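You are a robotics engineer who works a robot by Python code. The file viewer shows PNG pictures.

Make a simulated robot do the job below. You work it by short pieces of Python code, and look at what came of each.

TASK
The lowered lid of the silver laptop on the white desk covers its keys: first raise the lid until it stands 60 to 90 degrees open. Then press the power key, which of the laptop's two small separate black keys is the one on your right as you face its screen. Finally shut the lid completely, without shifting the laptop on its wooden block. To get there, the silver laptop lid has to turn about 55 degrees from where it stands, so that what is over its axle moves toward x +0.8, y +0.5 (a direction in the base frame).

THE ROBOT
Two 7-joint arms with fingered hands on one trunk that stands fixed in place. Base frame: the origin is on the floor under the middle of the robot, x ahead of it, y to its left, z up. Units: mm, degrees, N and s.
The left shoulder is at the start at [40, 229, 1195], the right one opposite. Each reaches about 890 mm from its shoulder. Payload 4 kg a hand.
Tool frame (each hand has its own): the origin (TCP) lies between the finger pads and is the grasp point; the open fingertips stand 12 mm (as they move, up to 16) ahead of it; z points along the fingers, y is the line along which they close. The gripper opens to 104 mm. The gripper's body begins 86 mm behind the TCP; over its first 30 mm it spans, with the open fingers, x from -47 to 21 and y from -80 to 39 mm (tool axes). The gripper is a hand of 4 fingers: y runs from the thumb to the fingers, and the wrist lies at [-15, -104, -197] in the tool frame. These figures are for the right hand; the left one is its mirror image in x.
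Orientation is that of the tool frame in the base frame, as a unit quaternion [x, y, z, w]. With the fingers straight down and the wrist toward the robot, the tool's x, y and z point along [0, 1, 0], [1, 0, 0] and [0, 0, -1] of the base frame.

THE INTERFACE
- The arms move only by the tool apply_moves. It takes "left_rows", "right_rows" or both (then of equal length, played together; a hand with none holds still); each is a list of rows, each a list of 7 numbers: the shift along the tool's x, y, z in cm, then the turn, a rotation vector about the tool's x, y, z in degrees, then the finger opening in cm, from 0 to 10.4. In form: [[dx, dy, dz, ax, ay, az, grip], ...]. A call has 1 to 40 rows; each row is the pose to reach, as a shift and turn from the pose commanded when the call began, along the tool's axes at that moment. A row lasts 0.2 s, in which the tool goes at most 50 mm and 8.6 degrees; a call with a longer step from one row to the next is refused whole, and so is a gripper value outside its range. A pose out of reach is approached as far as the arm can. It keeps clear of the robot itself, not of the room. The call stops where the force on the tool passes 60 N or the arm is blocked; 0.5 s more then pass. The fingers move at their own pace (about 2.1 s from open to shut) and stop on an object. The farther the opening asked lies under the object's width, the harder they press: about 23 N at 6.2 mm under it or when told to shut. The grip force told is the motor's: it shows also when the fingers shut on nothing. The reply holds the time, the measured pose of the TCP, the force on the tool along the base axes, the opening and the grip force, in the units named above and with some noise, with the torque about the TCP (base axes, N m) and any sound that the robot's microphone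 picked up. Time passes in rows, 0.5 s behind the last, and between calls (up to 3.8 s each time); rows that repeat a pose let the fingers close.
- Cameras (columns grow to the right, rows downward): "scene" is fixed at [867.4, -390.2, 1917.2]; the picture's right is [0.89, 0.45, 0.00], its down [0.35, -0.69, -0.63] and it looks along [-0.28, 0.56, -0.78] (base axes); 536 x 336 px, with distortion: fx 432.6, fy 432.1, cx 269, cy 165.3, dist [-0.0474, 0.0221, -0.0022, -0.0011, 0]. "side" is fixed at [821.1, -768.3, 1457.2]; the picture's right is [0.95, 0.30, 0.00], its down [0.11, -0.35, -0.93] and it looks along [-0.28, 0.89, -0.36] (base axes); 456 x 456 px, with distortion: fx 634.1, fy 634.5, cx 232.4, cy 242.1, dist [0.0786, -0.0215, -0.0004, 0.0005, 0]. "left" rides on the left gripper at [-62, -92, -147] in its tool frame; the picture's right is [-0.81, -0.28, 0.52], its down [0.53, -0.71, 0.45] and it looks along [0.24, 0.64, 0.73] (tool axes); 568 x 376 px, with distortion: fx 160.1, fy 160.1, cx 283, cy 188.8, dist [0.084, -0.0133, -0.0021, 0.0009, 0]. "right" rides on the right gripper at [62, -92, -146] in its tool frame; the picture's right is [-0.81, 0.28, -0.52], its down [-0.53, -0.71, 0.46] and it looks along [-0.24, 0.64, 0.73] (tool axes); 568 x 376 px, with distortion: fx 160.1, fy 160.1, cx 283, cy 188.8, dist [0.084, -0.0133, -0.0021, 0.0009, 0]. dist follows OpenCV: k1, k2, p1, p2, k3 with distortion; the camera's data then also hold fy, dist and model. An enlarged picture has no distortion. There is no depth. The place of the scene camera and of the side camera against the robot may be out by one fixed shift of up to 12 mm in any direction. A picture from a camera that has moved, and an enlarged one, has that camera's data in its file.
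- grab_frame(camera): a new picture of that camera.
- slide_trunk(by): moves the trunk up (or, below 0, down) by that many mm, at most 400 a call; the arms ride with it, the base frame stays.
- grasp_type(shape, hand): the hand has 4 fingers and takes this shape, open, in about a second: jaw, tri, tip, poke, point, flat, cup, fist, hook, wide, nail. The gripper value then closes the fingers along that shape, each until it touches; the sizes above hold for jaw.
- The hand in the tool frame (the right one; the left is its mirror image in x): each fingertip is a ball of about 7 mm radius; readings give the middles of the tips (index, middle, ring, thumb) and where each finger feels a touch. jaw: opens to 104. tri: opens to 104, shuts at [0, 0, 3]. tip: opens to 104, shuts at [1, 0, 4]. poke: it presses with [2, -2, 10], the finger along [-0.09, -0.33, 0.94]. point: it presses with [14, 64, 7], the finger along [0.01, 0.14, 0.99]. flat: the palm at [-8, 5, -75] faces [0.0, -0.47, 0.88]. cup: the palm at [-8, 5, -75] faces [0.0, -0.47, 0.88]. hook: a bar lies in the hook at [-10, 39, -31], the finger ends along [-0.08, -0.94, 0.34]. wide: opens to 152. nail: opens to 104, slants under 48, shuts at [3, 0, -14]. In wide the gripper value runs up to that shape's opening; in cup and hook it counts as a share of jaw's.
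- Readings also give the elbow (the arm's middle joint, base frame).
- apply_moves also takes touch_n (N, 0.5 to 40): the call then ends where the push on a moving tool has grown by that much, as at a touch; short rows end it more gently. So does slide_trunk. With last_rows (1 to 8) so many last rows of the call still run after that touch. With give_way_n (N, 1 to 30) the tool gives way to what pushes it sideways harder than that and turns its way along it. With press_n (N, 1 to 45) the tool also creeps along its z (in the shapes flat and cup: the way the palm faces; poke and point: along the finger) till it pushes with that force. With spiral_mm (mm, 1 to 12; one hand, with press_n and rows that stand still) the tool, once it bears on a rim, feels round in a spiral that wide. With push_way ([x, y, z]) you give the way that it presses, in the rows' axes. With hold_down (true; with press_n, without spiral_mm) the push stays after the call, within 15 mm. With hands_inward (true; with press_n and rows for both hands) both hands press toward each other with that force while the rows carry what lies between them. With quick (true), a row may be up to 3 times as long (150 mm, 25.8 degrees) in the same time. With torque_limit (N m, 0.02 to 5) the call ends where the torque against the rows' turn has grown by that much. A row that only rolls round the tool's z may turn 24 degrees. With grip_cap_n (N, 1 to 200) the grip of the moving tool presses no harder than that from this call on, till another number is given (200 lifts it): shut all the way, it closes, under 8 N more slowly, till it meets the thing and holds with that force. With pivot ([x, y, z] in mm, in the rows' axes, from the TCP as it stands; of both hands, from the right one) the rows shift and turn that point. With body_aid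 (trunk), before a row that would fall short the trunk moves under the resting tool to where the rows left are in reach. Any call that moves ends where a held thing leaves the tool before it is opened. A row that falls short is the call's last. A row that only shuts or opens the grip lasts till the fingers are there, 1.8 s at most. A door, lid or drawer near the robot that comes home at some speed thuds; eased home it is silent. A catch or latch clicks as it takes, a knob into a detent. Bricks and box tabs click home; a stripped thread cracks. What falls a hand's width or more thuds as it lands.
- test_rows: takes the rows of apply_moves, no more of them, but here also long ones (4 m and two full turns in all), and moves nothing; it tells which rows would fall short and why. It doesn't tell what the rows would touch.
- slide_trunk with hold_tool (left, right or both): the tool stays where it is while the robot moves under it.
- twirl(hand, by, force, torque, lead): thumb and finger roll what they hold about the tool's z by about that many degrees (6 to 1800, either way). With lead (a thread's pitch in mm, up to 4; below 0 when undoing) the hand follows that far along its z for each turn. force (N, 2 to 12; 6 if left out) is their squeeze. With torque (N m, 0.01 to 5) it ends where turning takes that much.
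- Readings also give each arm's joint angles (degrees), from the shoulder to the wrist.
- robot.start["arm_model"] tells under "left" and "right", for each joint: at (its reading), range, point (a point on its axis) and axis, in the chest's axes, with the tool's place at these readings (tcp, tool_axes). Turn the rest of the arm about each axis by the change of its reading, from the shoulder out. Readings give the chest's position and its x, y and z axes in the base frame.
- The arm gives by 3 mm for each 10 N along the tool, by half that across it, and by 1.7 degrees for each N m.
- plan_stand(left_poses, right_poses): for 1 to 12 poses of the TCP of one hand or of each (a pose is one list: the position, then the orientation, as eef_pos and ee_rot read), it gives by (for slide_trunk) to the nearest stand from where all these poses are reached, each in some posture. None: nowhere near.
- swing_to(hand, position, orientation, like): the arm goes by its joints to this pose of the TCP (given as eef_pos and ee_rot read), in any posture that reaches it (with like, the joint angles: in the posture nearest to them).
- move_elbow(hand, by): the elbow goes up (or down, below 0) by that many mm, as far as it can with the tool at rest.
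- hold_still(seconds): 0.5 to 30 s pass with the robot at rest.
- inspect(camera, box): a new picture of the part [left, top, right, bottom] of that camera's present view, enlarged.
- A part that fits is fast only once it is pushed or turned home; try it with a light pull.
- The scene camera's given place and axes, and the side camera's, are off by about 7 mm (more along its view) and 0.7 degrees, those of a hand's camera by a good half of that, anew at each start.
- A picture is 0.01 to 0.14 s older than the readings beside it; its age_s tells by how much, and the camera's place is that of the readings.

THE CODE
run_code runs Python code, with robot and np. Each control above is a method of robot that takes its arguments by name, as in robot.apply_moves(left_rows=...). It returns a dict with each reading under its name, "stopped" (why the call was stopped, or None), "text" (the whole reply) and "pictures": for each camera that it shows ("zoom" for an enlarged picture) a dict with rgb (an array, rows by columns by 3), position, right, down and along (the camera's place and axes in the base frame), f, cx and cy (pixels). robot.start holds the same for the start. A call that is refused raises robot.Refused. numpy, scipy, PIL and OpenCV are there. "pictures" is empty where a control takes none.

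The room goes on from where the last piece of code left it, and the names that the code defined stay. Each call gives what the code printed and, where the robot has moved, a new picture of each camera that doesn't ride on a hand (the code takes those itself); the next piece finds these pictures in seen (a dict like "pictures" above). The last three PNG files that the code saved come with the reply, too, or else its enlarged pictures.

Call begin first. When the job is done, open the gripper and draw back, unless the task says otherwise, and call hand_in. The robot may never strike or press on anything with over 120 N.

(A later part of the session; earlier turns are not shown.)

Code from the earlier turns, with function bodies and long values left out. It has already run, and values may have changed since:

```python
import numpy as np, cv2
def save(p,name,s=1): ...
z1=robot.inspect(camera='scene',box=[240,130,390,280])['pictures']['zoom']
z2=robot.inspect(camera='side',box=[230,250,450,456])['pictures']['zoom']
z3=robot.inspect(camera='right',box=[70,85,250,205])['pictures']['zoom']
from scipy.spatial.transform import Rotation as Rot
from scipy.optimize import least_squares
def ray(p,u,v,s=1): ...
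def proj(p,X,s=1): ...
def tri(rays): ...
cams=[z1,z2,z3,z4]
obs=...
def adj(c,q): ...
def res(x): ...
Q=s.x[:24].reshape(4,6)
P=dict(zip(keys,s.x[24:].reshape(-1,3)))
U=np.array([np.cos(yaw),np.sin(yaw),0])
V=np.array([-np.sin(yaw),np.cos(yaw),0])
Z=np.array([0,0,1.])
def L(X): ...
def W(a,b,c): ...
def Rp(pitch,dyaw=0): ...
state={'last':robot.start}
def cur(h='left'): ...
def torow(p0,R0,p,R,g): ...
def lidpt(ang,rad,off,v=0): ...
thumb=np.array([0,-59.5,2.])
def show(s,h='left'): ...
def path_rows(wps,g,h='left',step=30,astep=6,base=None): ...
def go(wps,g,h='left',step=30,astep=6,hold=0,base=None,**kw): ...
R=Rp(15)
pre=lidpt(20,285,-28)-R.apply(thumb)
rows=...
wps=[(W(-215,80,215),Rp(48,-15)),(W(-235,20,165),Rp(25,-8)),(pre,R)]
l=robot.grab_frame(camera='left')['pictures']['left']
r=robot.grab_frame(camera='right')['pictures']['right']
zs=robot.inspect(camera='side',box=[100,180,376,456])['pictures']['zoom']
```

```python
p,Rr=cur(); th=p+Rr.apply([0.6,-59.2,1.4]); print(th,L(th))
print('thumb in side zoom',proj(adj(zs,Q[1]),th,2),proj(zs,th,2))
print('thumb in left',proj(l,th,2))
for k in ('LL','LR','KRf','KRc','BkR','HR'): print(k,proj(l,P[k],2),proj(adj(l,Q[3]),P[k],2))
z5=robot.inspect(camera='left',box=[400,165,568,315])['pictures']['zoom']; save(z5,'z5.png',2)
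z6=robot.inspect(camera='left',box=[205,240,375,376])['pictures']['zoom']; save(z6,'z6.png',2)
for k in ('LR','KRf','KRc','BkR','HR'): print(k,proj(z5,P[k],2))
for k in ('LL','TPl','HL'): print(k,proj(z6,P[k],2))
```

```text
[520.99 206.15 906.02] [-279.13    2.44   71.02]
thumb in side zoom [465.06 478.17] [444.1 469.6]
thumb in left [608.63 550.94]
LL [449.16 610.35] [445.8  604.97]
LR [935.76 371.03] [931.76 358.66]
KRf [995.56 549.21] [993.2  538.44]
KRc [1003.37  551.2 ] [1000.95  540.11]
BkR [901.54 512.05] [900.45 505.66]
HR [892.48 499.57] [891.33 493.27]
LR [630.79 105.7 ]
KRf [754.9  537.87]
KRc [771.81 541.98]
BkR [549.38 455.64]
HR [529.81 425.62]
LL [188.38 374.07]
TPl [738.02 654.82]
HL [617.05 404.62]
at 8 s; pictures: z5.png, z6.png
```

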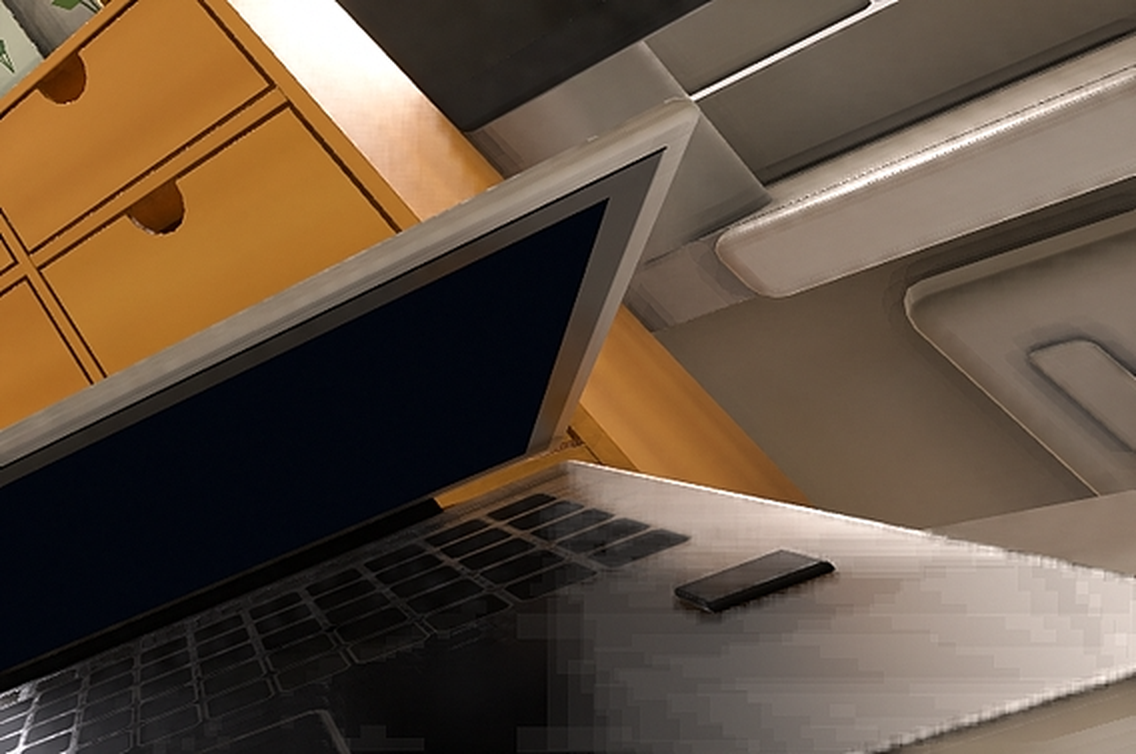

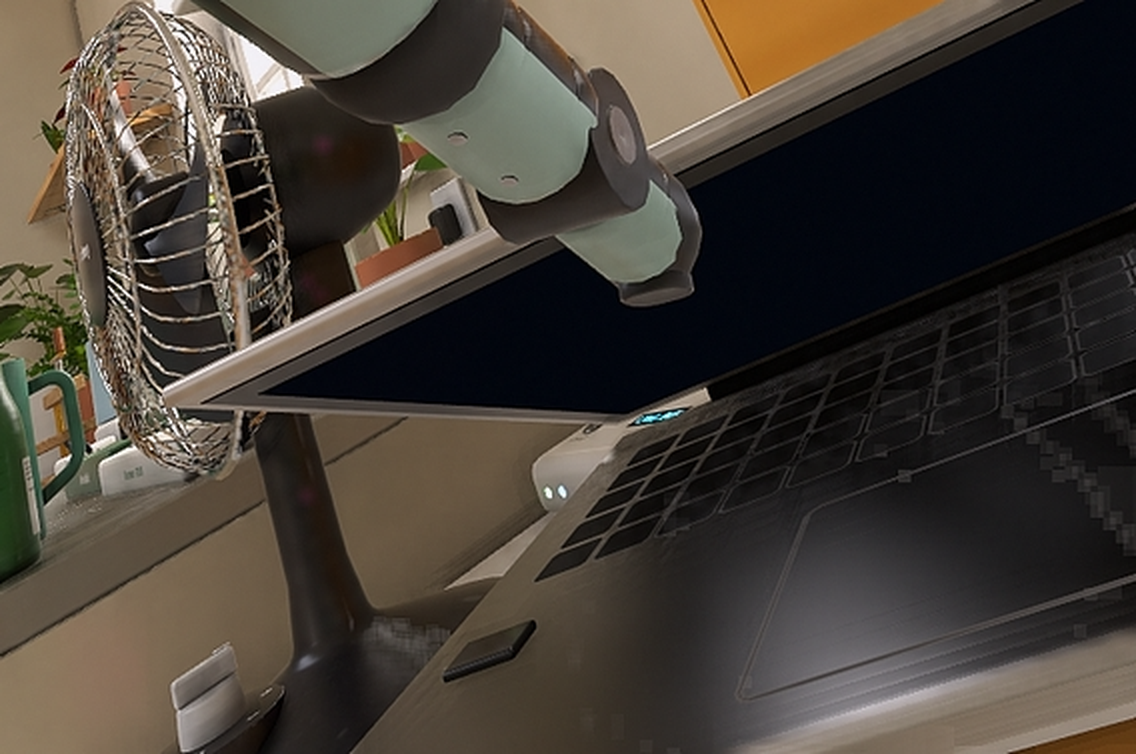

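```python
def adjc(c,q):
    # correction in camera's own axes
    B=np.c_[c['right'],c['down'],c['along']]
    B2=B@Rot.from_rotvec(np.radians(q[3:])).as_matrix()
    d=dict(c); d['position']=c['position']+B@q[:3]; d['right'],d['down'],d['along']=B2.T
    return d
OB=[]
for k,o in obs.items():
    for i,uv in enumerate(o):
        if uv and k not in('KRf','KRc'): OB.append((i,cams[i],k,uv,1.5))
OB+=[(3,z5,'LR',(694,99),4),(3,z6,'LL',(165,393),4),(3,z5,'BkR',(568,462),4),(3,z6,'TPl',(738,699),4),(3,z5,'HR',(578,408),12)]
# key top corners: a=front-right b=back-right c=back-left d=front-left
OB+=[(3,z5,'Ka',(833,562),3),(3,z5,'Kb',(781,549),3),(3,z5,'Kc',(676,588),3),(3,z5,'Kd',(709,601),3),
(1,z2,'Ka',(413,632),1.5),(1,z2,'Kb',(443,627),1.5),(1,z2,'Kc',(424,599),1.5),(1,z2,'Kd',(394,603),1.5),
(0,z1,'Ka',(470,541),2),(0,z1,'Kb',(492,540),2),(2,z3,'Ka',(927,491),2),(2,z3,'Kd',(891,488),2)]
KN=[(1,zs,th,(464,476),3)]
idx=p+Rr.apply([-6,57.8,3.2])
KN+=[(1,zs,idx,(524,281),4)]
def fit():
    keys=sorted(set(o[2] for o in OB))
    X0=[tri([ray(o[1],*o[3],2) for o in OB if o[2]==k])[0] for k in keys]
    def res(x):
        q=x[:24].reshape(4,6); X=dict(zip(keys,x[24:].reshape(-1,3))); r=[]
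        for i in range(4):
            sg=(7,0.5) if i<2 else (3,0.3)
            r+=list(q[i,:3]/sg[0])+list(q[i,3:]/sg[1])
        for i,c,k,uv,sg in OB: r+=list((proj(adjc(c,q[i]),X[k],2)-uv)/sg)
        for i,c,Xk,uv,sg in KN: r+=list((proj(adjc(c,q[i]),Xk,2)-uv)/sg)
        return r
    s=least_squares(res,np.r_[np.zeros(24),np.concatenate(X0)],loss='soft_l1')
    Q=s.x[:24].reshape(4,6); P=dict(zip(keys,s.x[24:].reshape(-1,3)))
    print(Q,s.cost)
    for k in P: print(k,P[k],L(P[k]),[np.round(proj(adjc(c,Q[i]),P[k],2)-uv).tolist() for i,c,kk,uv,sg in OB if kk==k])
    for i,c,Xk,uv,sg in KN: print('known',proj(adjc(c,Q[i]),Xk,2)-uv)
    return Q,P
Q,P=fit()
```

```text
[[ 3.31  0.24  9.16 -0.4   0.03  0.57]
 [ 3.23  0.4   3.28  0.14 -0.73  0.12]
 [ 4.48  2.22 -2.15  0.19 -0.04  0.36]
 [ 2.47  1.74 10.13 -0.26 -0.01 -0.09]] 18.840156239523168
BL [480.55 368.05 828.64] [-227.63  161.17   -6.36] [[0.0, 0.0], [1.0, -1.0], [0.0, 0.0], [0.0, 1.0]]
BR [653.6   93.51 829.42] [-226.37 -163.36   -5.58] [[-0.0, 0.0], [-0.0, -0.0], [0.0, 1.0], [-2.0, -1.0]]
BkR [843.99 213.31 828.31] [  -1.42 -162.65   -6.69] [[-1.0, -1.0], [1.0, -0.0], [5.0, 1.0]]
HL [672.97 489.56 837.41] [ -0.06 162.25   2.41] [[-0.0, 1.0], [-0.0, 0.0], [-0.0, -1.0], [-0.0, -1.0]]
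HR [846.   211.66 839.04] [  -0.58 -165.12    4.04] [[0.0, 1.0], [-1.0, 0.0], [0.0, -1.0], [-24.0, 22.0]]
Ka [695.5  141.16 832.06] [-165.58 -145.15   -2.94] [[-2.0, -1.0], [-0.0, 1.0], [0.0, 1.0], [-0.0, 4.0]]
Kb [706.49 148.79 832.24] [-152.21 -144.51   -2.76] [[1.0, 0.0], [0.0, -0.0], [-1.0, -1.0]]
Kc [695.73 165.78 832.23] [-152.33 -124.39   -2.77] [[0.0, 0.0], [0.0, -0.0]]
Kd [684.7  158.99 832.56] [-165.29 -124.31   -2.44] [[0.0, -0.0], [0.0, -0.0], [-1.0, 1.0]]
LL [492.65 376.81 914.77] [-212.73  162.18   79.77] [[-0.0, -0.0], [-1.0, 0.0], [0.0, 0.0], [-0.0, -0.0], [1.0, -1.0]]
LR [665.84 100.33 914.53] [-212.37 -164.07   79.53] [[1.0, -0.0], [0.0, 0.0], [1.0, 0.0], [1.0, 1.0], [-2.0, -0.0]]
TPl [551.58 278.24 831.39] [-214.99   47.36   -3.61] [[0.0, -0.0], [-1.0, -0.0], [0.0, -0.0], [-0.0, -0.0], [2.0, 1.0]]
TPr [603.57 195.81 831.06] [-214.58  -50.09   -3.94] [[1.0, -0.0], [0.0, 0.0], [-0.0, -1.0], [1.0, 0.0]]
blkFR [659.89 138.01 737.76] [-197.45 -128.95  -97.24] [[-1.0, 0.0], [-0.0, 0.0], [-0.0, -1.0]]
known [ 1.71 -1.13]
known [2.74 2.41]
at 8 s; pictures: none, as the robot has not moved
```

```python
def tp(ang,rad,off,pitch,v=0):
    R=Rp(pitch); return (lidpt(ang,rad,off,v)-R.apply(thumb),R)
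s=go([tp(20,250,-32,10),tp(20,207,-30,10)],10.4,step=10,astep=2,touch_n=3)
s=go([tp(20,207,-5,10)],10.4,step=2,touch_n=1.2)
p,Rr=cur(); th=p+Rr.apply(thumb); d=L(th); print(d,np.hypot(d[0],d[2]),np.degrees(np.arctan2(d[2],-d[0])))
print(s['text'])
zs=robot.inspect(camera='side',box=[180,230,440,456])['pictures']['zoom']; save(zs,'zs.png',2)
l=robot.grab_frame(camera='left')['pictures']['left']; save(l,'l.png',2)
```

```text
t 10.9 stopped None pos [592.0, 250.6, 936.9] L [-195.36    2.5   101.9 ] F [0.7, 0.2, -0.1] T [0.0, 0.0, -0.04] open 103.6 j [23.8, 30.1, -55.9, 96.6, -81.9, -85.6, 97.3] elb [180.1, 380.8, 915.4]
t 14.1 stopped stopped in row 13 (left hand): the force on the tool changed by as much as was asked; the commanded pose now lies on the row's line, as far along as the tool got pos [597.9, 250.2, 956.4] L [-190.57   -0.96  121.4 ] F [-0.8, -1.6, -0.4] T [0.0, 0.03, 0.0] open 103.7 j [24.7, 30.6, -54.7, 99.3, -80.4, -84.3, 94.0] elb [185.0, 383.6, 921.4]
[-198.88   -0.92   62.45] 208.45315448418373 17.432721687220443
time: 14.1
left_eef_pos: [597.9, 250.2, 956.4]
left_ee_rot: [0.371, 0.67, 0.563, 0.311]
left_wrist_force: [-0.8, -1.6, -0.4]
left_wrist_torque: [0.0, 0.03, 0.0]
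left_opening: 103.7
left_grip_force: 0.0
left_shape: jaw
left_fingertips: [[-6.0, 57.8, 3.2], [10.9, 59.5, 4.1], [28.1, 59.9, -0.2], [0.1, -61.0, 2.0]]
left_touch: [-, -, -, [-0.8, -47.8, -13.3]]
left_joint angles: [24.7, 30.6, -54.7, 99.3, -80.4, -84.3, 94.0]
left_elbow: [185.0, 383.6, 921.4]
right_eef_pos: [383.9, -0.9, 1204.3]
right_ee_rot: [0.707, 0.707, -0.001, 0.0]
right_wrist_force: [-0.6, -0.6, -0.4]
right_wrist_torque: [-0.04, 0.02, 0.01]
right_opening: 103.7
right_grip_force: 0.1
right_shape: jaw
right_fingertips: [[5.6, 57.7, 3.1], [-10.8, 59.1, 4.6], [-27.9, 59.2, -0.2], [-0.6, -58.8, 2.0]]
right_joint angles: [114.9, 19.4, -71.9, 122.3, -93.2, 108.1, -79.5]
right_elbow: [337.7, -314.2, 1343.0]
left joints allow a turn about the tool's z of: [280.0, -130.0]
trunk travel left (down, up): [-400.0, 107.0]
chest position: [16.3, 0.6, 1194.2]
chest axes: [[0.9999, 0.0001, -0.0136], [-0.0001, 1.0, 0.0], [0.0136, 0.0, 0.9999]]
stopped in row 13 (left hand): the force on the tool changed by as much as was asked; the commanded pose now lies on the row's line, as far along as the tool got
at 14 s; pictures: scene, side, zs.png, l.png
```

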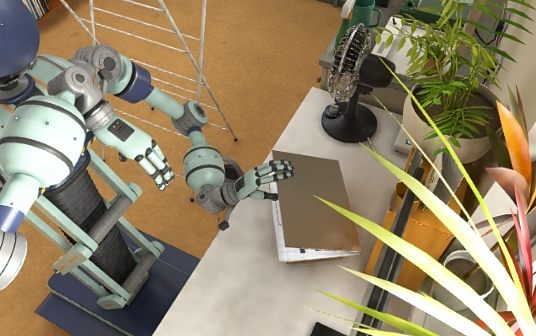

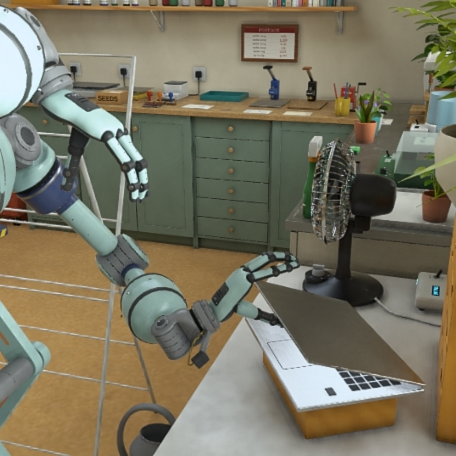

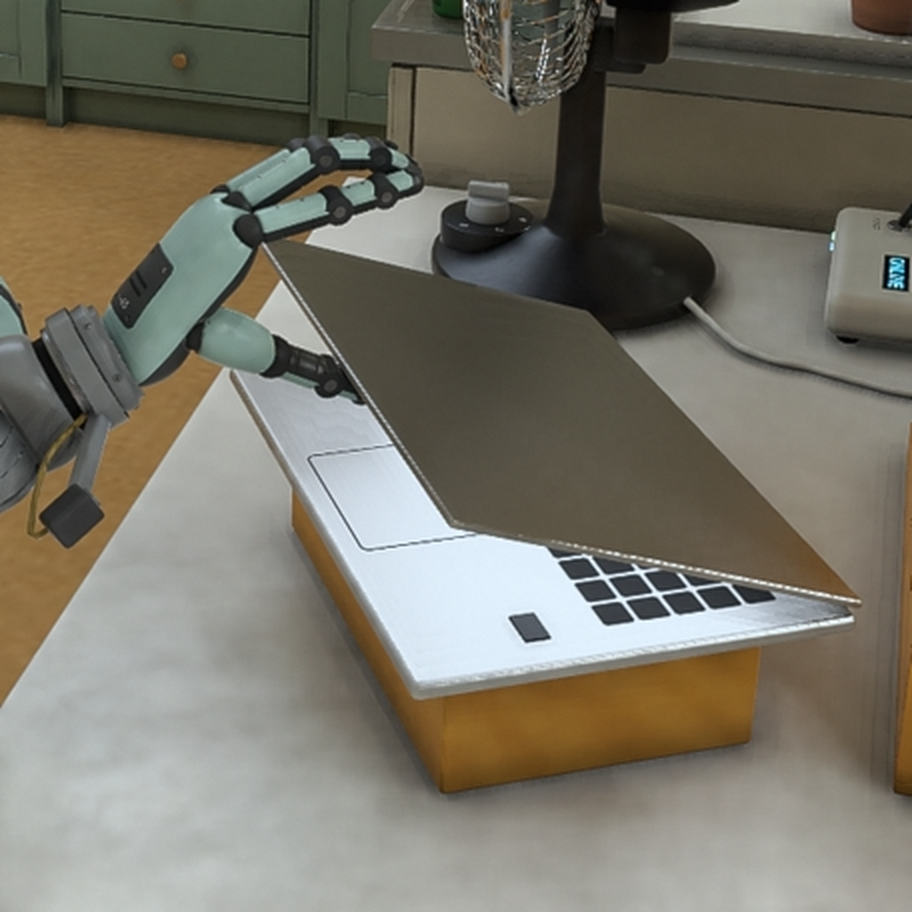

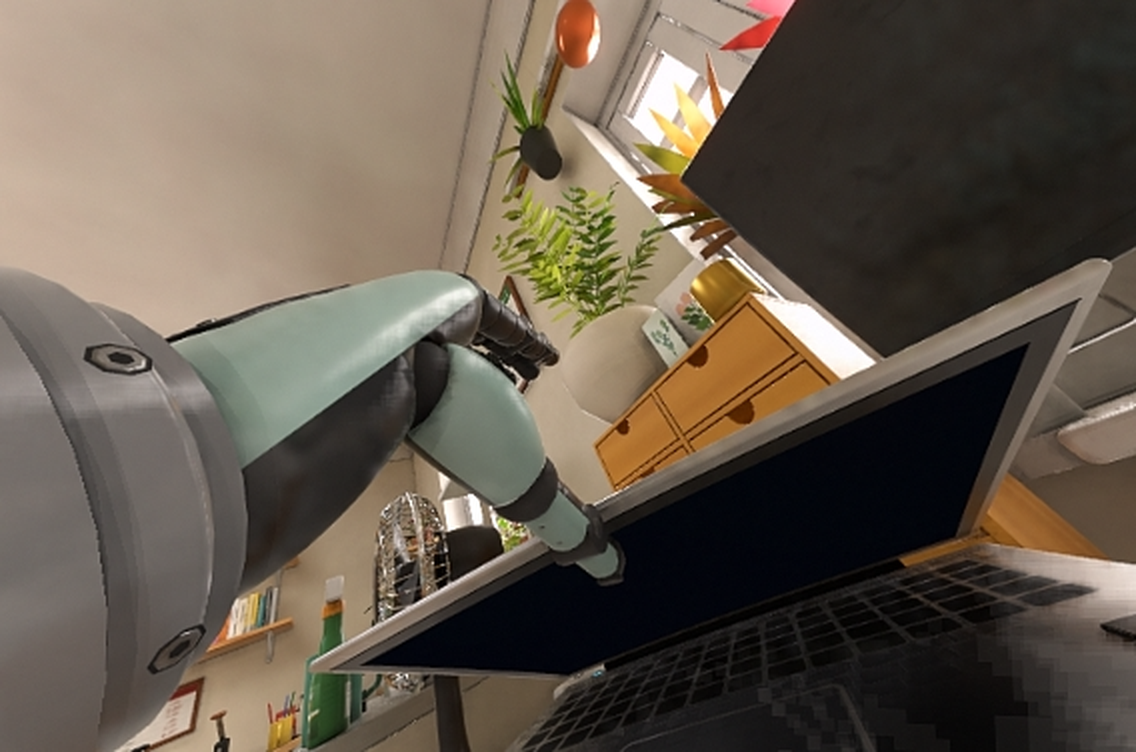

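```python
print(L(p+Rr.apply([-0.8,-47.8,-13.3])))
def pit(a): return 10+(a-20)*0.8
s=go([tp(a,208,-9,pit(a)) for a in np.arange(21,33,1.0)],10.4,step=10,astep=2,touch_n=9,hold=3)
print([x for x in s['text'].split('\n') if 'left' in x or 'sound' in x])
zs=robot.inspect(camera='side',box=[180,230,440,456])['pictures']['zoom']; save(zs,'zs.png',2)
```

```text
[-211.93   -1.75   76.62]
t 17.6 stopped None pos [621.5, 264.9, 994.5] L [-162.76   -1.    159.5 ] F [-1.5, -1.1, -2.7] T [0.02, 0.06, -0.03] open 103.5 j [27.4, 32.0, -48.3, 107.2, -64.9, -80.0, 82.5] elb [199.1, 390.9, 933.8]
['left_eef_pos: [621.5, 264.9, 994.5]', 'left_ee_rot: [0.397, 0.714, 0.505, 0.278]', 'left_wrist_force: [-1.5, -1.1, -2.7]', 'left_mean force: [-1.66, -1.27, -2.84]', 'left_wrist_torque: [0.02, 0.06, -0.03]', 'left_opening: 103.5', 'left_grip_force: 0.1', 'left_shape: jaw', 'left_fingertips: [[-6.0, 57.8, 3.2], [10.9, 59.5, 4.1], [28.1, 59.9, -0.2], [0.1, -61.0, 2.0]]', 'left_touch: [-, -, -, [-0.6, -49.4, -8.5]]', 'left_joint angles: [27.4, 32.0, -48.3, 107.2, -64.9, -80.0, 82.5]', 'left_elbow: [199.1, 390.9, 933.8]', "left joints allow a turn about the tool's z of: [300.0, -150.0]", 'trunk travel left (down, up): [-400.0, 107.0]']
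at 18 s; pictures: scene, side, zs.png
```

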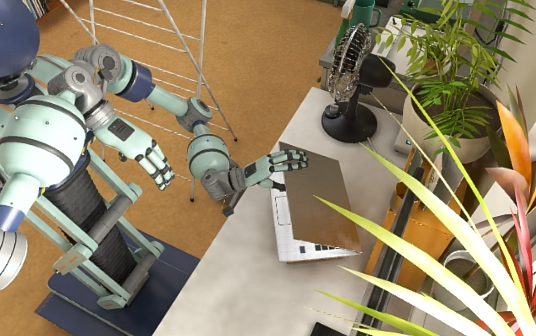

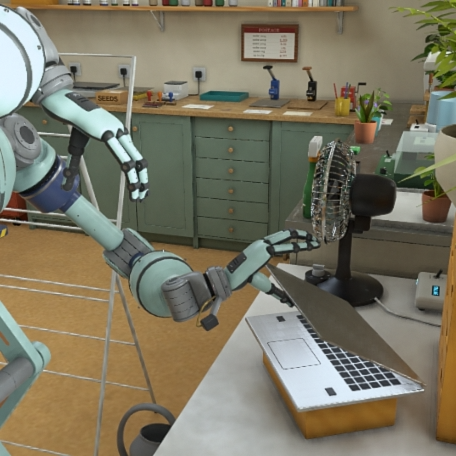

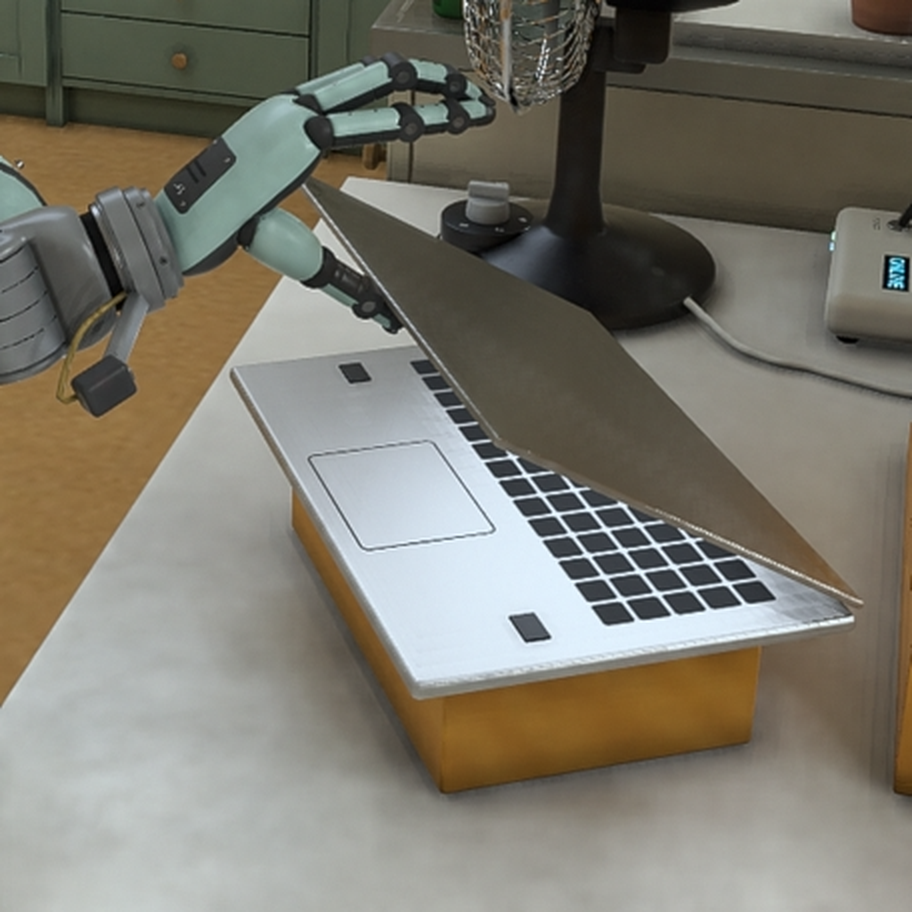

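```python
s=go([tp(a,207,-9,pit(a)) for a in np.arange(33,56,1.0)],10.4,step=10,astep=2,touch_n=6,hold=3)
print([x for x in s['text'].split('\n') if 'left_touch' in x or 'sound' in x or 'mean' in x])
zs=robot.inspect(camera='side',box=[180,196,440,456])['pictures']['zoom']; save(zs,'zs.png',2)
for k in ('BL','BR','BkR'): print(k,proj(adjc(zs,Q[1]),P[k],2))
```

```text
t 23.0 stopped None pos [682.8, 304.5, 1045.9] L [-89.79   0.1  210.9 ] F [-2.3, -1.5, -3.8] T [0.0, 0.01, -0.02] open 95.5 j [39.2, 31.6, -37.3, 106.2, -32.6, -78.5, 64.2] elb [251.6, 394.5, 972.3]
['left_mean force: [-1.61, -1.21, -2.18]', 'left_touch: [-, -, -, [0.2, -50.9, 2.6]]', 'right_mean force: [-0.27, -0.13, -0.23]']
BL [230.73 429.06]
BR [416.76 747.25]
BkR [855.13 677.84]
at 24 s; pictures: scene, side, zs.png
```

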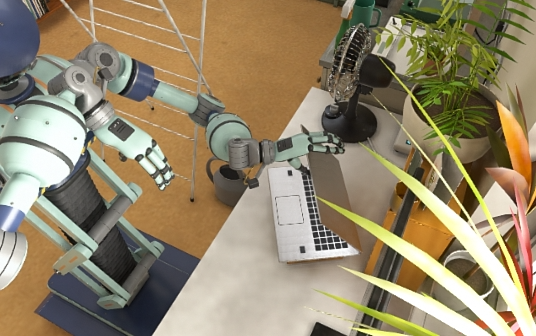

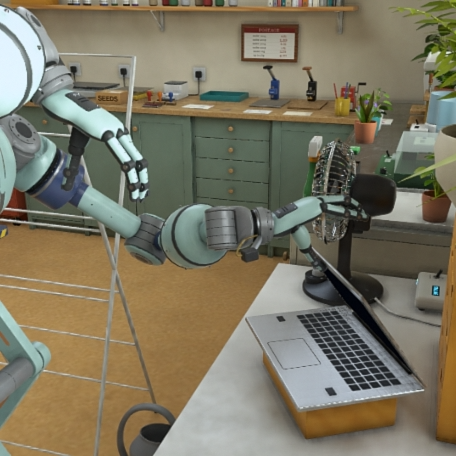

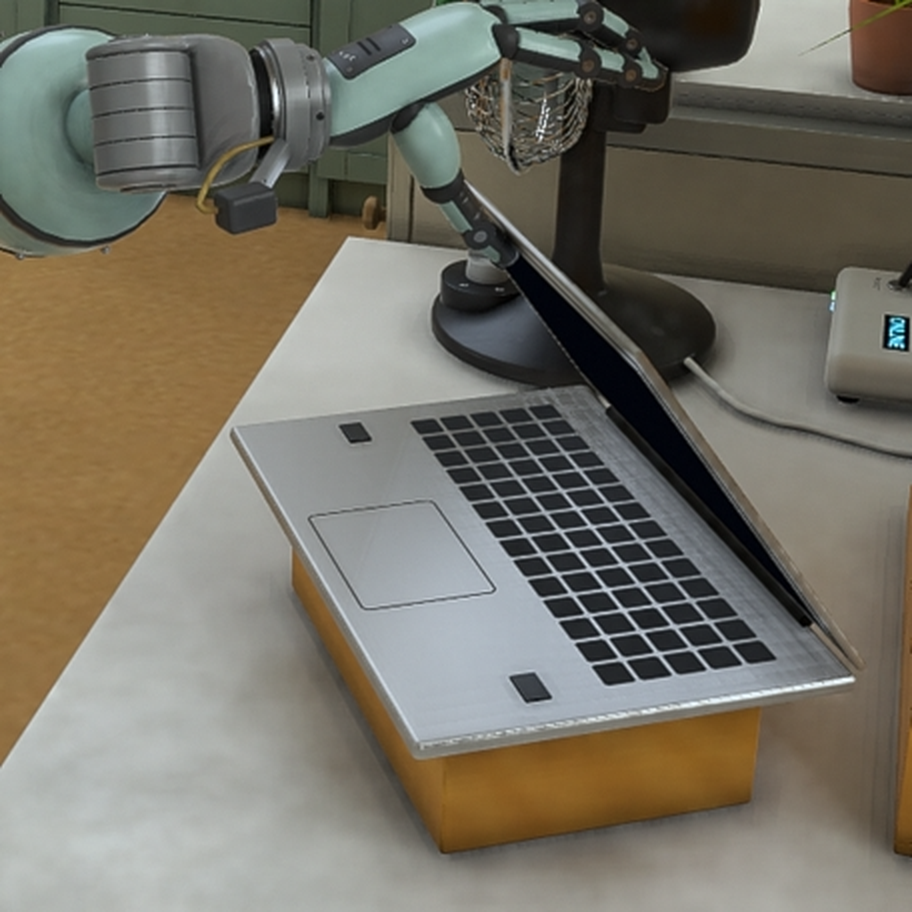

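```python
print(s['left_fingertips'])
s=go([tp(a,207,-9,pit(a)) for a in np.arange(56,78,1.0)],10.4,step=10,astep=2,touch_n=6,hold=3)
print([x for x in s['text'].split('\n') if 'left_touch' in x or 'sound' in x or 'mean' in x or 'left_fingert' in x])
zs=robot.inspect(camera='side',box=[180,196,440,456])['pictures']['zoom']; save(zs,'zs.png',2)
for k in ('BL','BR','BkR'): print(k,proj(adjc(zs,Q[1]),P[k],2))
```

```text
[[-6.0, 57.8, 3.2], [10.9, 59.5, 4.1], [28.1, 59.9, -0.2], [0.4, -57.0, 2.2]]
t 31.0 stopped None pos [752.6, 346.9, 1071.8] L [ -8.13  -0.93 236.8 ] F [-1.0, -1.0, -0.4] T [-0.01, 0.02, 0.0] open 94.5 j [54.4, 27.9, -31.1, 86.7, -9.4, -77.6, 51.1] elb [312.8, 376.8, 1036.8]
['left_mean force: [-1.88, -1.1, -1.16]', 'left_fingertips: [[-6.0, 57.8, 3.2], [10.9, 59.5, 4.1], [28.1, 59.9, -0.2], [0.1, -57.2, 1.2]]', 'left_touch: [-, -, -, [-0.1, -50.9, 2.6]]', 'right_mean force: [-0.1, -0.2, -0.16]']
BL [230.73 429.06]
BR [416.76 747.25]
BkR [855.13 677.84]
at 32 s; pictures: scene, side, zs.png
```

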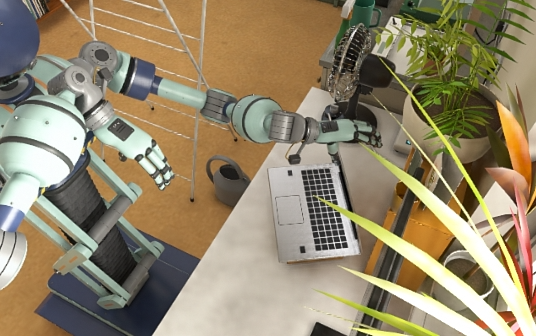

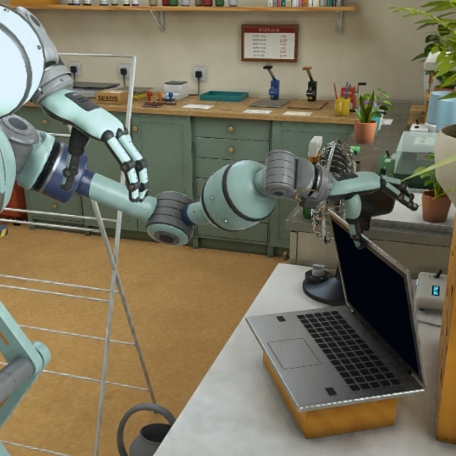

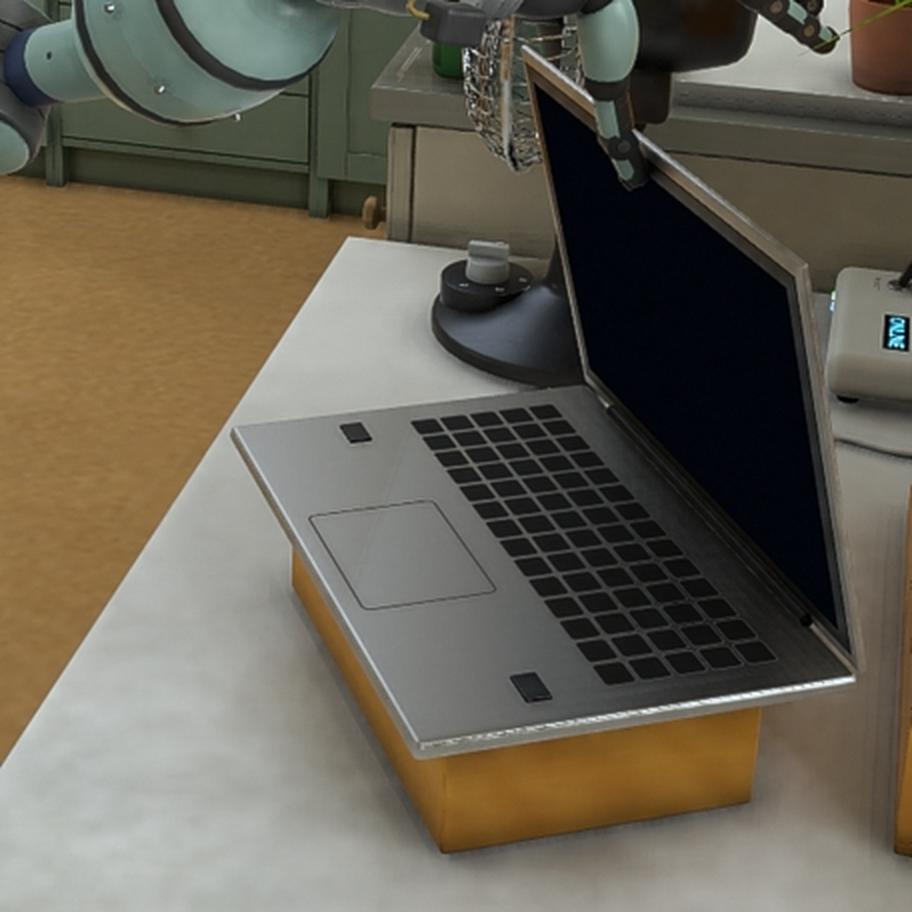

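```python
p,Rr=cur()
s=go([(p-15*U,Rr),(p-30*U+35*Z,Rr)],10.4,step=6,touch_n=5)
s=go([(W(-170,-60,240),Rp(70,-10))],10.4,step=15,astep=3)
s=robot.grasp_type(shape='poke',hand='left'); state['last']=s; print(s['text'])
zs=robot.inspect(camera='side',box=[180,150,456,426])['pictures']['zoom']; save(zs,'zs.png',2)
l=robot.grab_frame(camera='left')['pictures']['left']; save(l,'l.png',2)
for a in (70,75,77,80): print(a,proj(adjc(zs,Q[1]),lidpt(a,226,2,-164),2),proj(adjc(zs,Q[1]),lidpt(a,226,2,163),2))
```

```text
t 36.1 stopped None pos [728.0, 333.2, 1105.1] L [-36.25   0.48 270.1 ] F [0.0, 0.1, 0.1] T [0.0, 0.03, 0.01] open 97.8 j [55.9, 28.6, -31.2, 93.7, -7.8, -85.2, 49.3] elb [311.7, 380.8, 1039.3]
t 38.8 stopped None pos [646.0, 209.4, 1078.0] L [-171.4   -61.05  243.  ] F [0.8, -0.3, 0.2] T [-0.02, 0.04, 0.03] open 97.8 j [53.4, 21.4, -32.0, 108.1, 1.5, -104.8, 45.7] elb [317.7, 342.9, 1019.7]
time: 40.6
left_eef_pos: [645.2, 209.7, 1077.7]
left_ee_rot: [0.551, 0.817, 0.143, 0.096]
left_wrist_force: [0.4, -0.8, 0.2]
left_wrist_torque: [0.0, 0.01, 0.02]
left_opening: 0.1
left_grip_force: 0.1
left_shape: poke
left_fingertips: [[-2.0, 4.0, 4.1], [8.8, -3.2, -42.2], [24.8, -6.4, -49.8], [-11.5, 0.4, -38.0]]
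left_joint angles: [53.3, 21.4, -32.0, 108.3, 1.5, -104.8, 45.7]
left_elbow: [317.7, 337.8, 1023.4]
right_eef_pos: [384.6, 0.0, 1204.7]
right_ee_rot: [0.707, 0.707, -0.001, 0.0]
right_wrist_force: [0.1, 0.5, 0.2]
right_wrist_torque: [0.01, -0.01, 0.01]
right_opening: 103.7
right_grip_force: 0.1
right_shape: jaw
right_fingertips: [[5.6, 57.7, 3.1], [-10.8, 59.1, 4.6], [-27.9, 59.2, -0.2], [-0.6, -58.8, 2.0]]
right_joint angles: [114.9, 19.3, -71.9, 122.3, -93.3, 108.1, -79.5]
right_elbow: [340.5, -317.2, 1344.6]
trunk travel left (down, up): [-400.0, 107.0]
chest position: [15.7, -0.1, 1193.8]
chest axes: [[0.9999, 0.0, -0.0136], [0.0, 1.0, 0.0], [0.0136, 0.0, 0.9999]]
70 [712.36 416.47] [458.79 204.27]
75 [749.95 401.07] [488.17 192.76]
77 [765.09 395.8 ] [500.05 188.87]
80 [787.85 388.88] [517.96 183.83]
at 41 s; pictures: scene, side, zs.png, l.png
```

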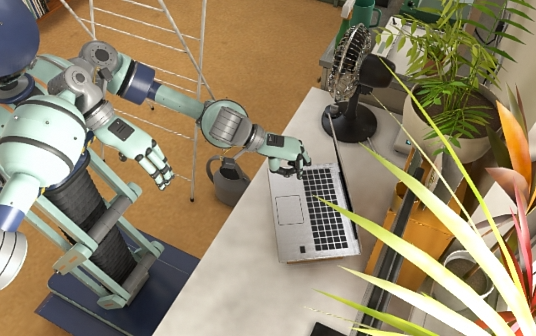

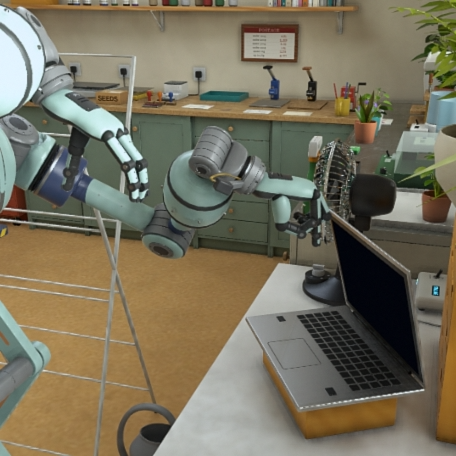

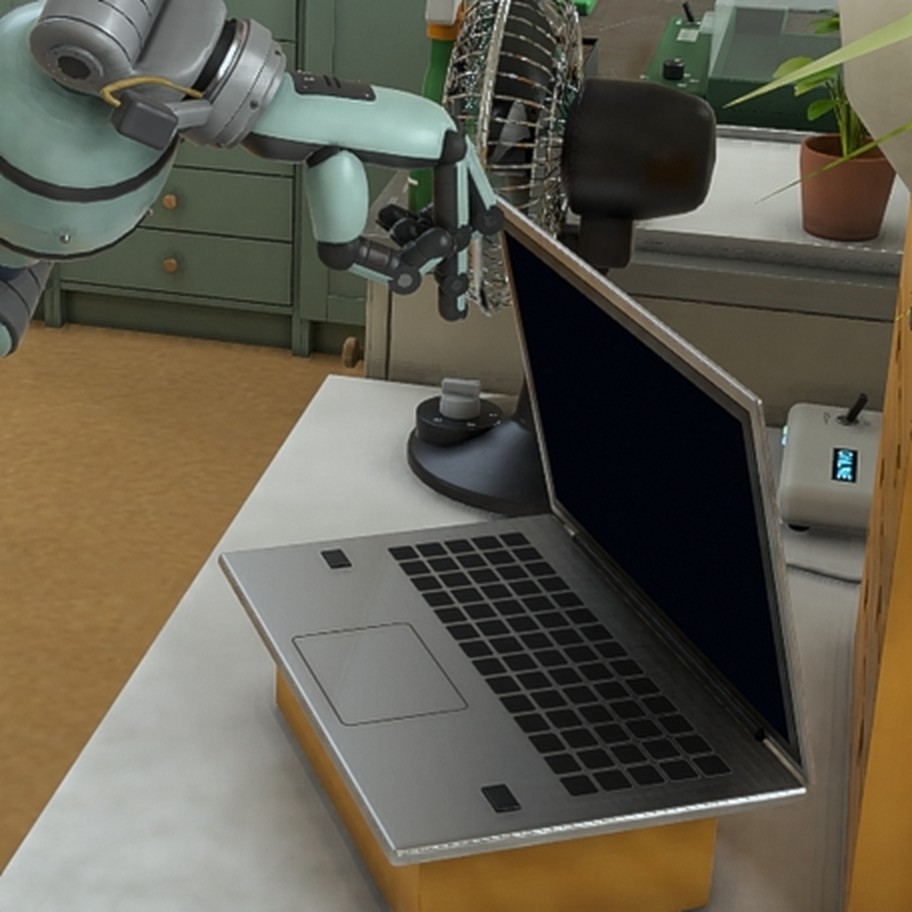

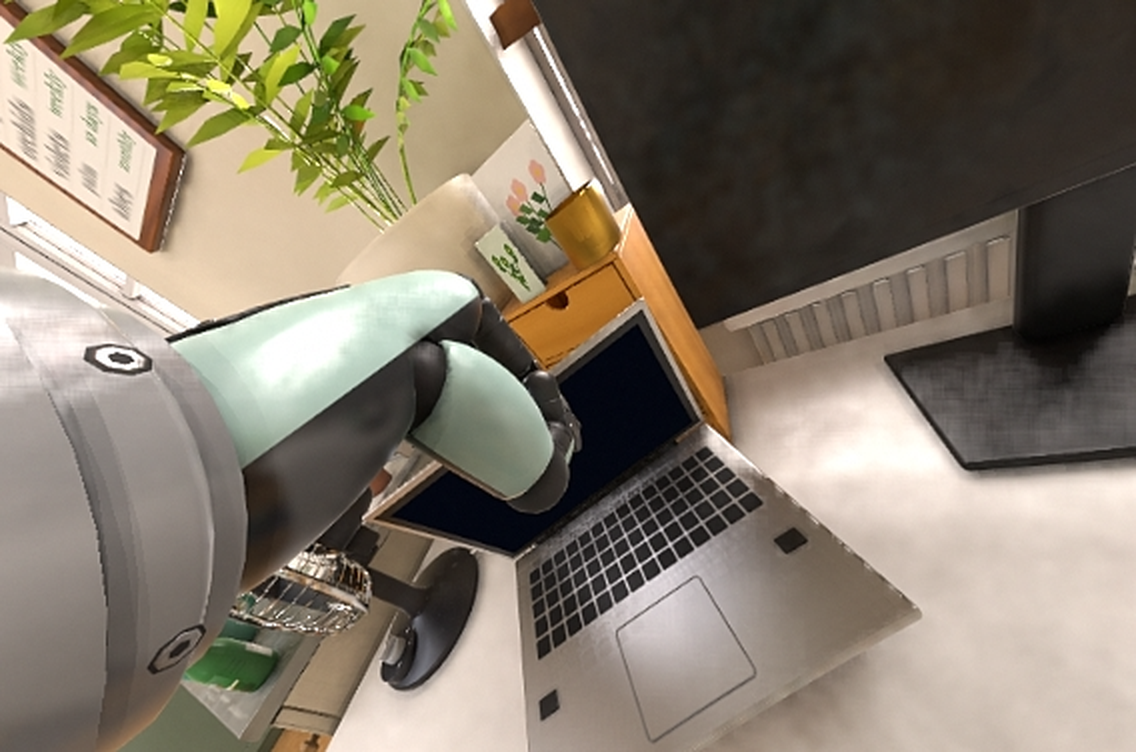

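```python
K=(P['Ka']+P['Kb']+P['Kc']+P['Kd'])/4; print(K,L(K))
tipb=np.array([-2,4,4.1])
Rk=Rp(80,-10)
def kp(h,du=0,dv=0): return (K+(h+7)*Z+du*U+dv*V-Rk.apply(tipb),Rk)
wps=[kp(120,-15),kp(25)]
print(robot.test_rows(left_rows=path_rows(wps+[kp(-3)],0))['text'])
s=go(wps,0,step=12,astep=3)
print([x for x in s['text'].split('\n') if 'left_touch' in x or 'sound' in x or 'mean' in x or 'left_fingert' in x or 'reach' in x])
p,Rr=cur(); tb=p+Rr.apply(s['left_fingertips'][0]); print(L(tb))
zs=robot.inspect(camera='side',box=[280,320,380,420])['pictures']['zoom']; save(zs,'zs.png',2)
zc=robot.inspect(camera='scene',box=[260,205,350,275])['pictures']['zoom']; save(zc,'zc.png',2)
zl=robot.inspect(camera='left',box=[220,170,400,320])['pictures']['zoom']; save(zl,'zl.png',2)
for n,c,i in (('side',zs,1),('scene',zc,0),('left',zl,3)): print(n,'tip',proj(adjc(c,Q[i]),tb,2),'key',proj(adjc(c,Q[i]),K,2))
```

```text
[695.61 153.68 832.27] [-158.86 -134.59   -2.73]
every row is in reach
left fingertips at the last pose, as now bent (base frame): [[696.0, 155.0, 835.0], [677.0, 159.0, 879.0], [666.0, 172.0, 886.0], [689.0, 142.0, 876.0]]
t 45.2 stopped None pos [691.5, 155.3, 865.4] L [-161.48 -131.04   30.4 ] F [-0.2, 0.5, 0.9] T [0.0, 0.0, 0.0] open 0.1 j [43.1, 12.8, -37.8, 82.6, -3.9, -82.5, 54.5] elb [290.4, 290.6, 964.5]
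['left_fingertips: [[-1.9, 0.4, 3.4], [9.5, -4.1, -46.8], [24.6, -6.8, -55.1], [-6.3, -3.0, -40.9]]']
[-160.84 -133.09   27.13]
side tip [456.11 506.06] key [461.38 647.06]
scene tip [506.71 365.46] key [508.63 418.09]
left tip [437.88 244.29] key [511.51 294.59]
at 45 s; pictures: scene, side, zs.png, zc.png, zl.png
```

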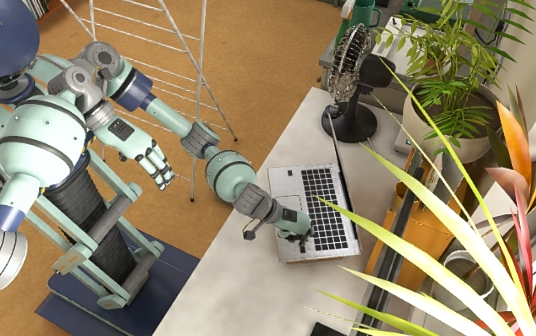

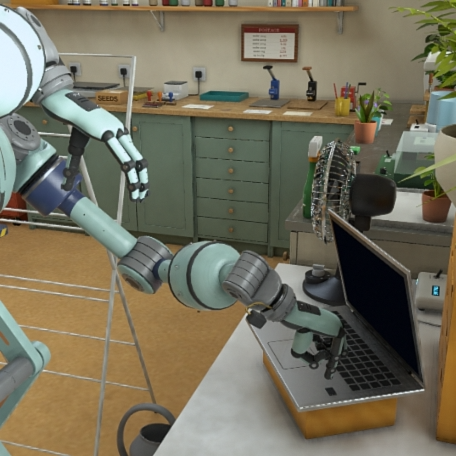

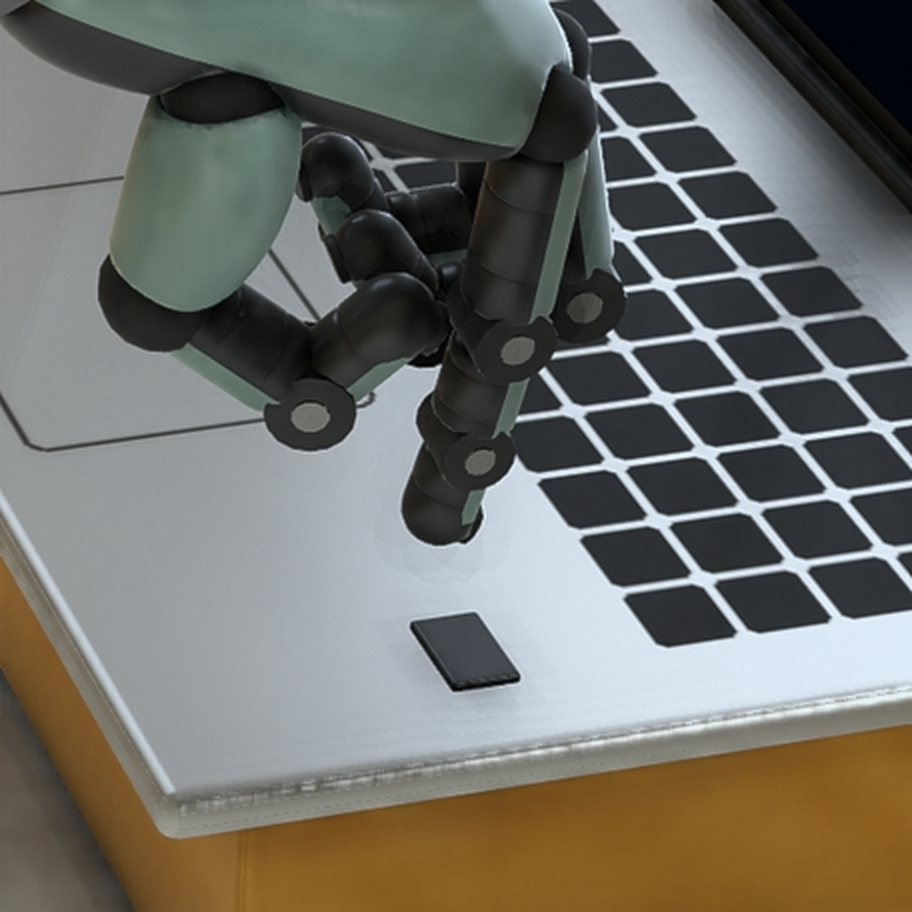

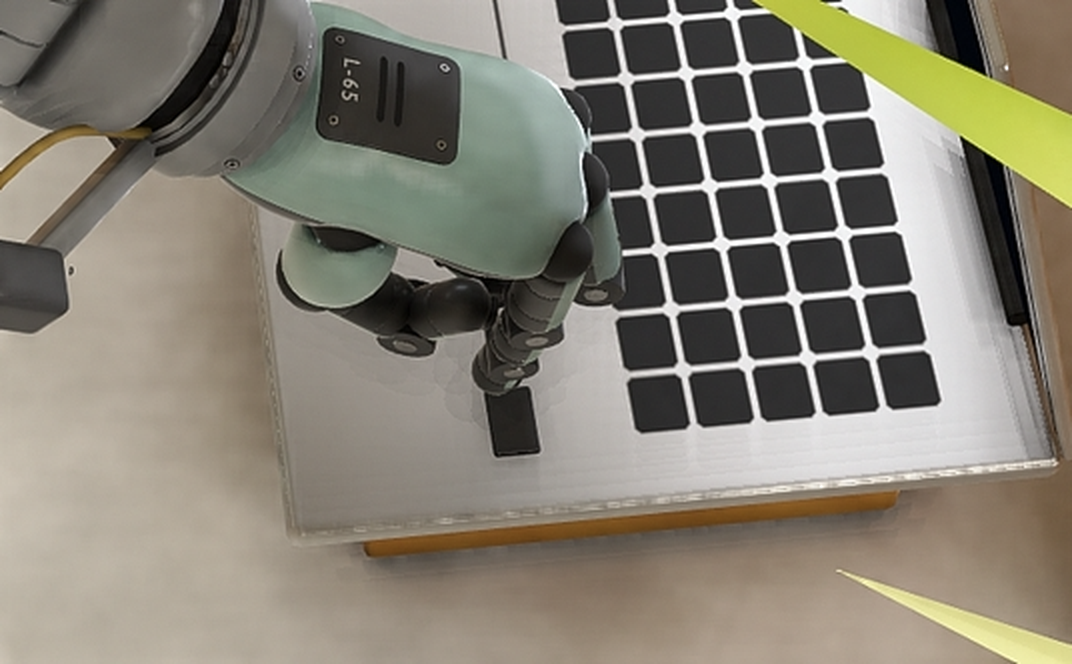

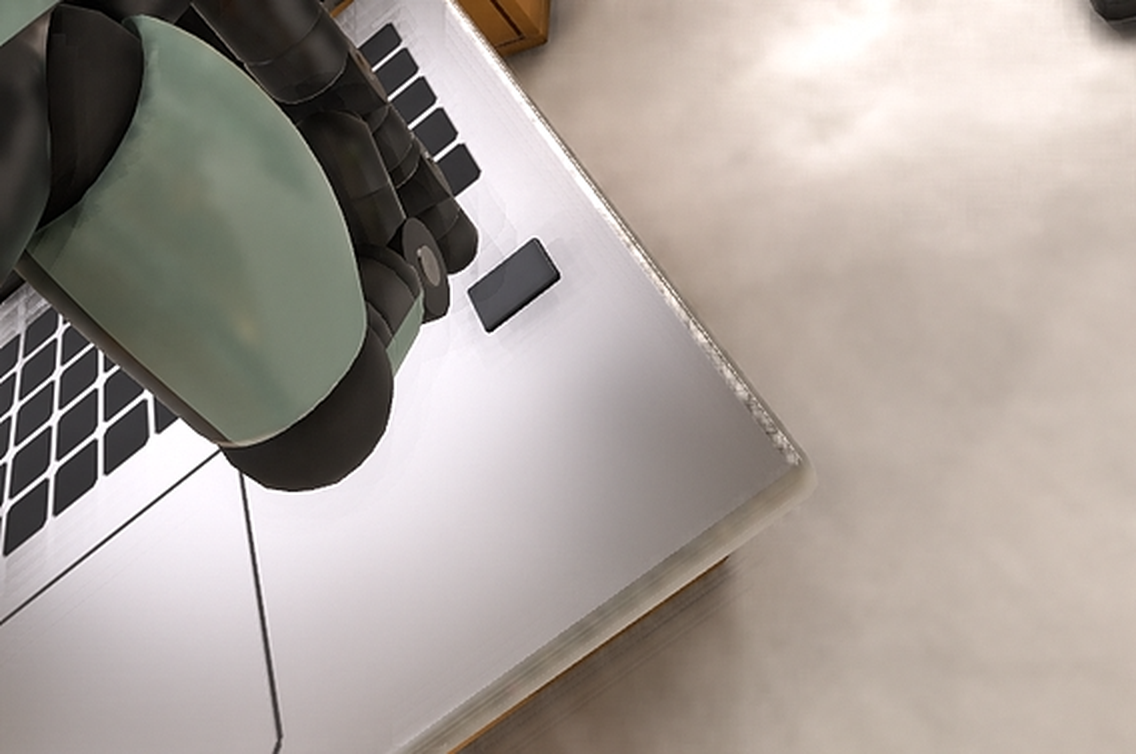

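```python
cs=[adjc(zs,Q[1]),adjc(zc,Q[0]),adjc(zl,Q[3])]
T,e=tri([ray(c,*uv,2) for c,uv in zip(cs,[(439,509),(502,367),(450,243)])]); print(L(T),e)
K2,e=tri([ray(c,*uv,2) for c,uv in zip(cs,[(465,649),(512,420),(514,284)])]); print(L(K2),e)
d=K2-T; print(d)
p,Rr=cur()
tgt=p+np.array([d[0],d[1],d[2]+7+6])
s=go([(tgt,Rr)],0,step=4,touch_n=2,hold=2)
p,Rr=cur(); tb=p+Rr.apply(s['left_fingertips'][0]); print(L(tb))
zs=robot.inspect(camera='side',box=[280,320,380,420])['pictures']['zoom']; save(zs,'zs.png',2)
zc=robot.inspect(camera='scene',box=[260,205,350,275])['pictures']['zoom']; save(zc,'zc.png',2)
zl=robot.inspect(camera='left',box=[220,170,400,320])['pictures']['zoom']; save(zl,'zl.png',2)
```

```text
[-163.62 -134.86   28.3 ] [1.3, 1.4, 1.0]
[-158.38 -136.38   -1.43] [0.7, 0.5, 0.5]
[  5.24   1.49 -29.74]
t 46.8 stopped None pos [697.7, 156.2, 850.3] L [-155.74 -133.56   15.3 ] F [-0.2, 0.4, -0.4] T [0.0, 0.03, 0.0] open 0.1 j [43.3, 13.1, -39.2, 80.0, -3.6, -79.9, 55.9] elb [288.8, 290.7, 964.8]
[-155.1  -135.61   12.03]
at 47 s; pictures: scene, side, zs.png, zc.png, zl.png
```

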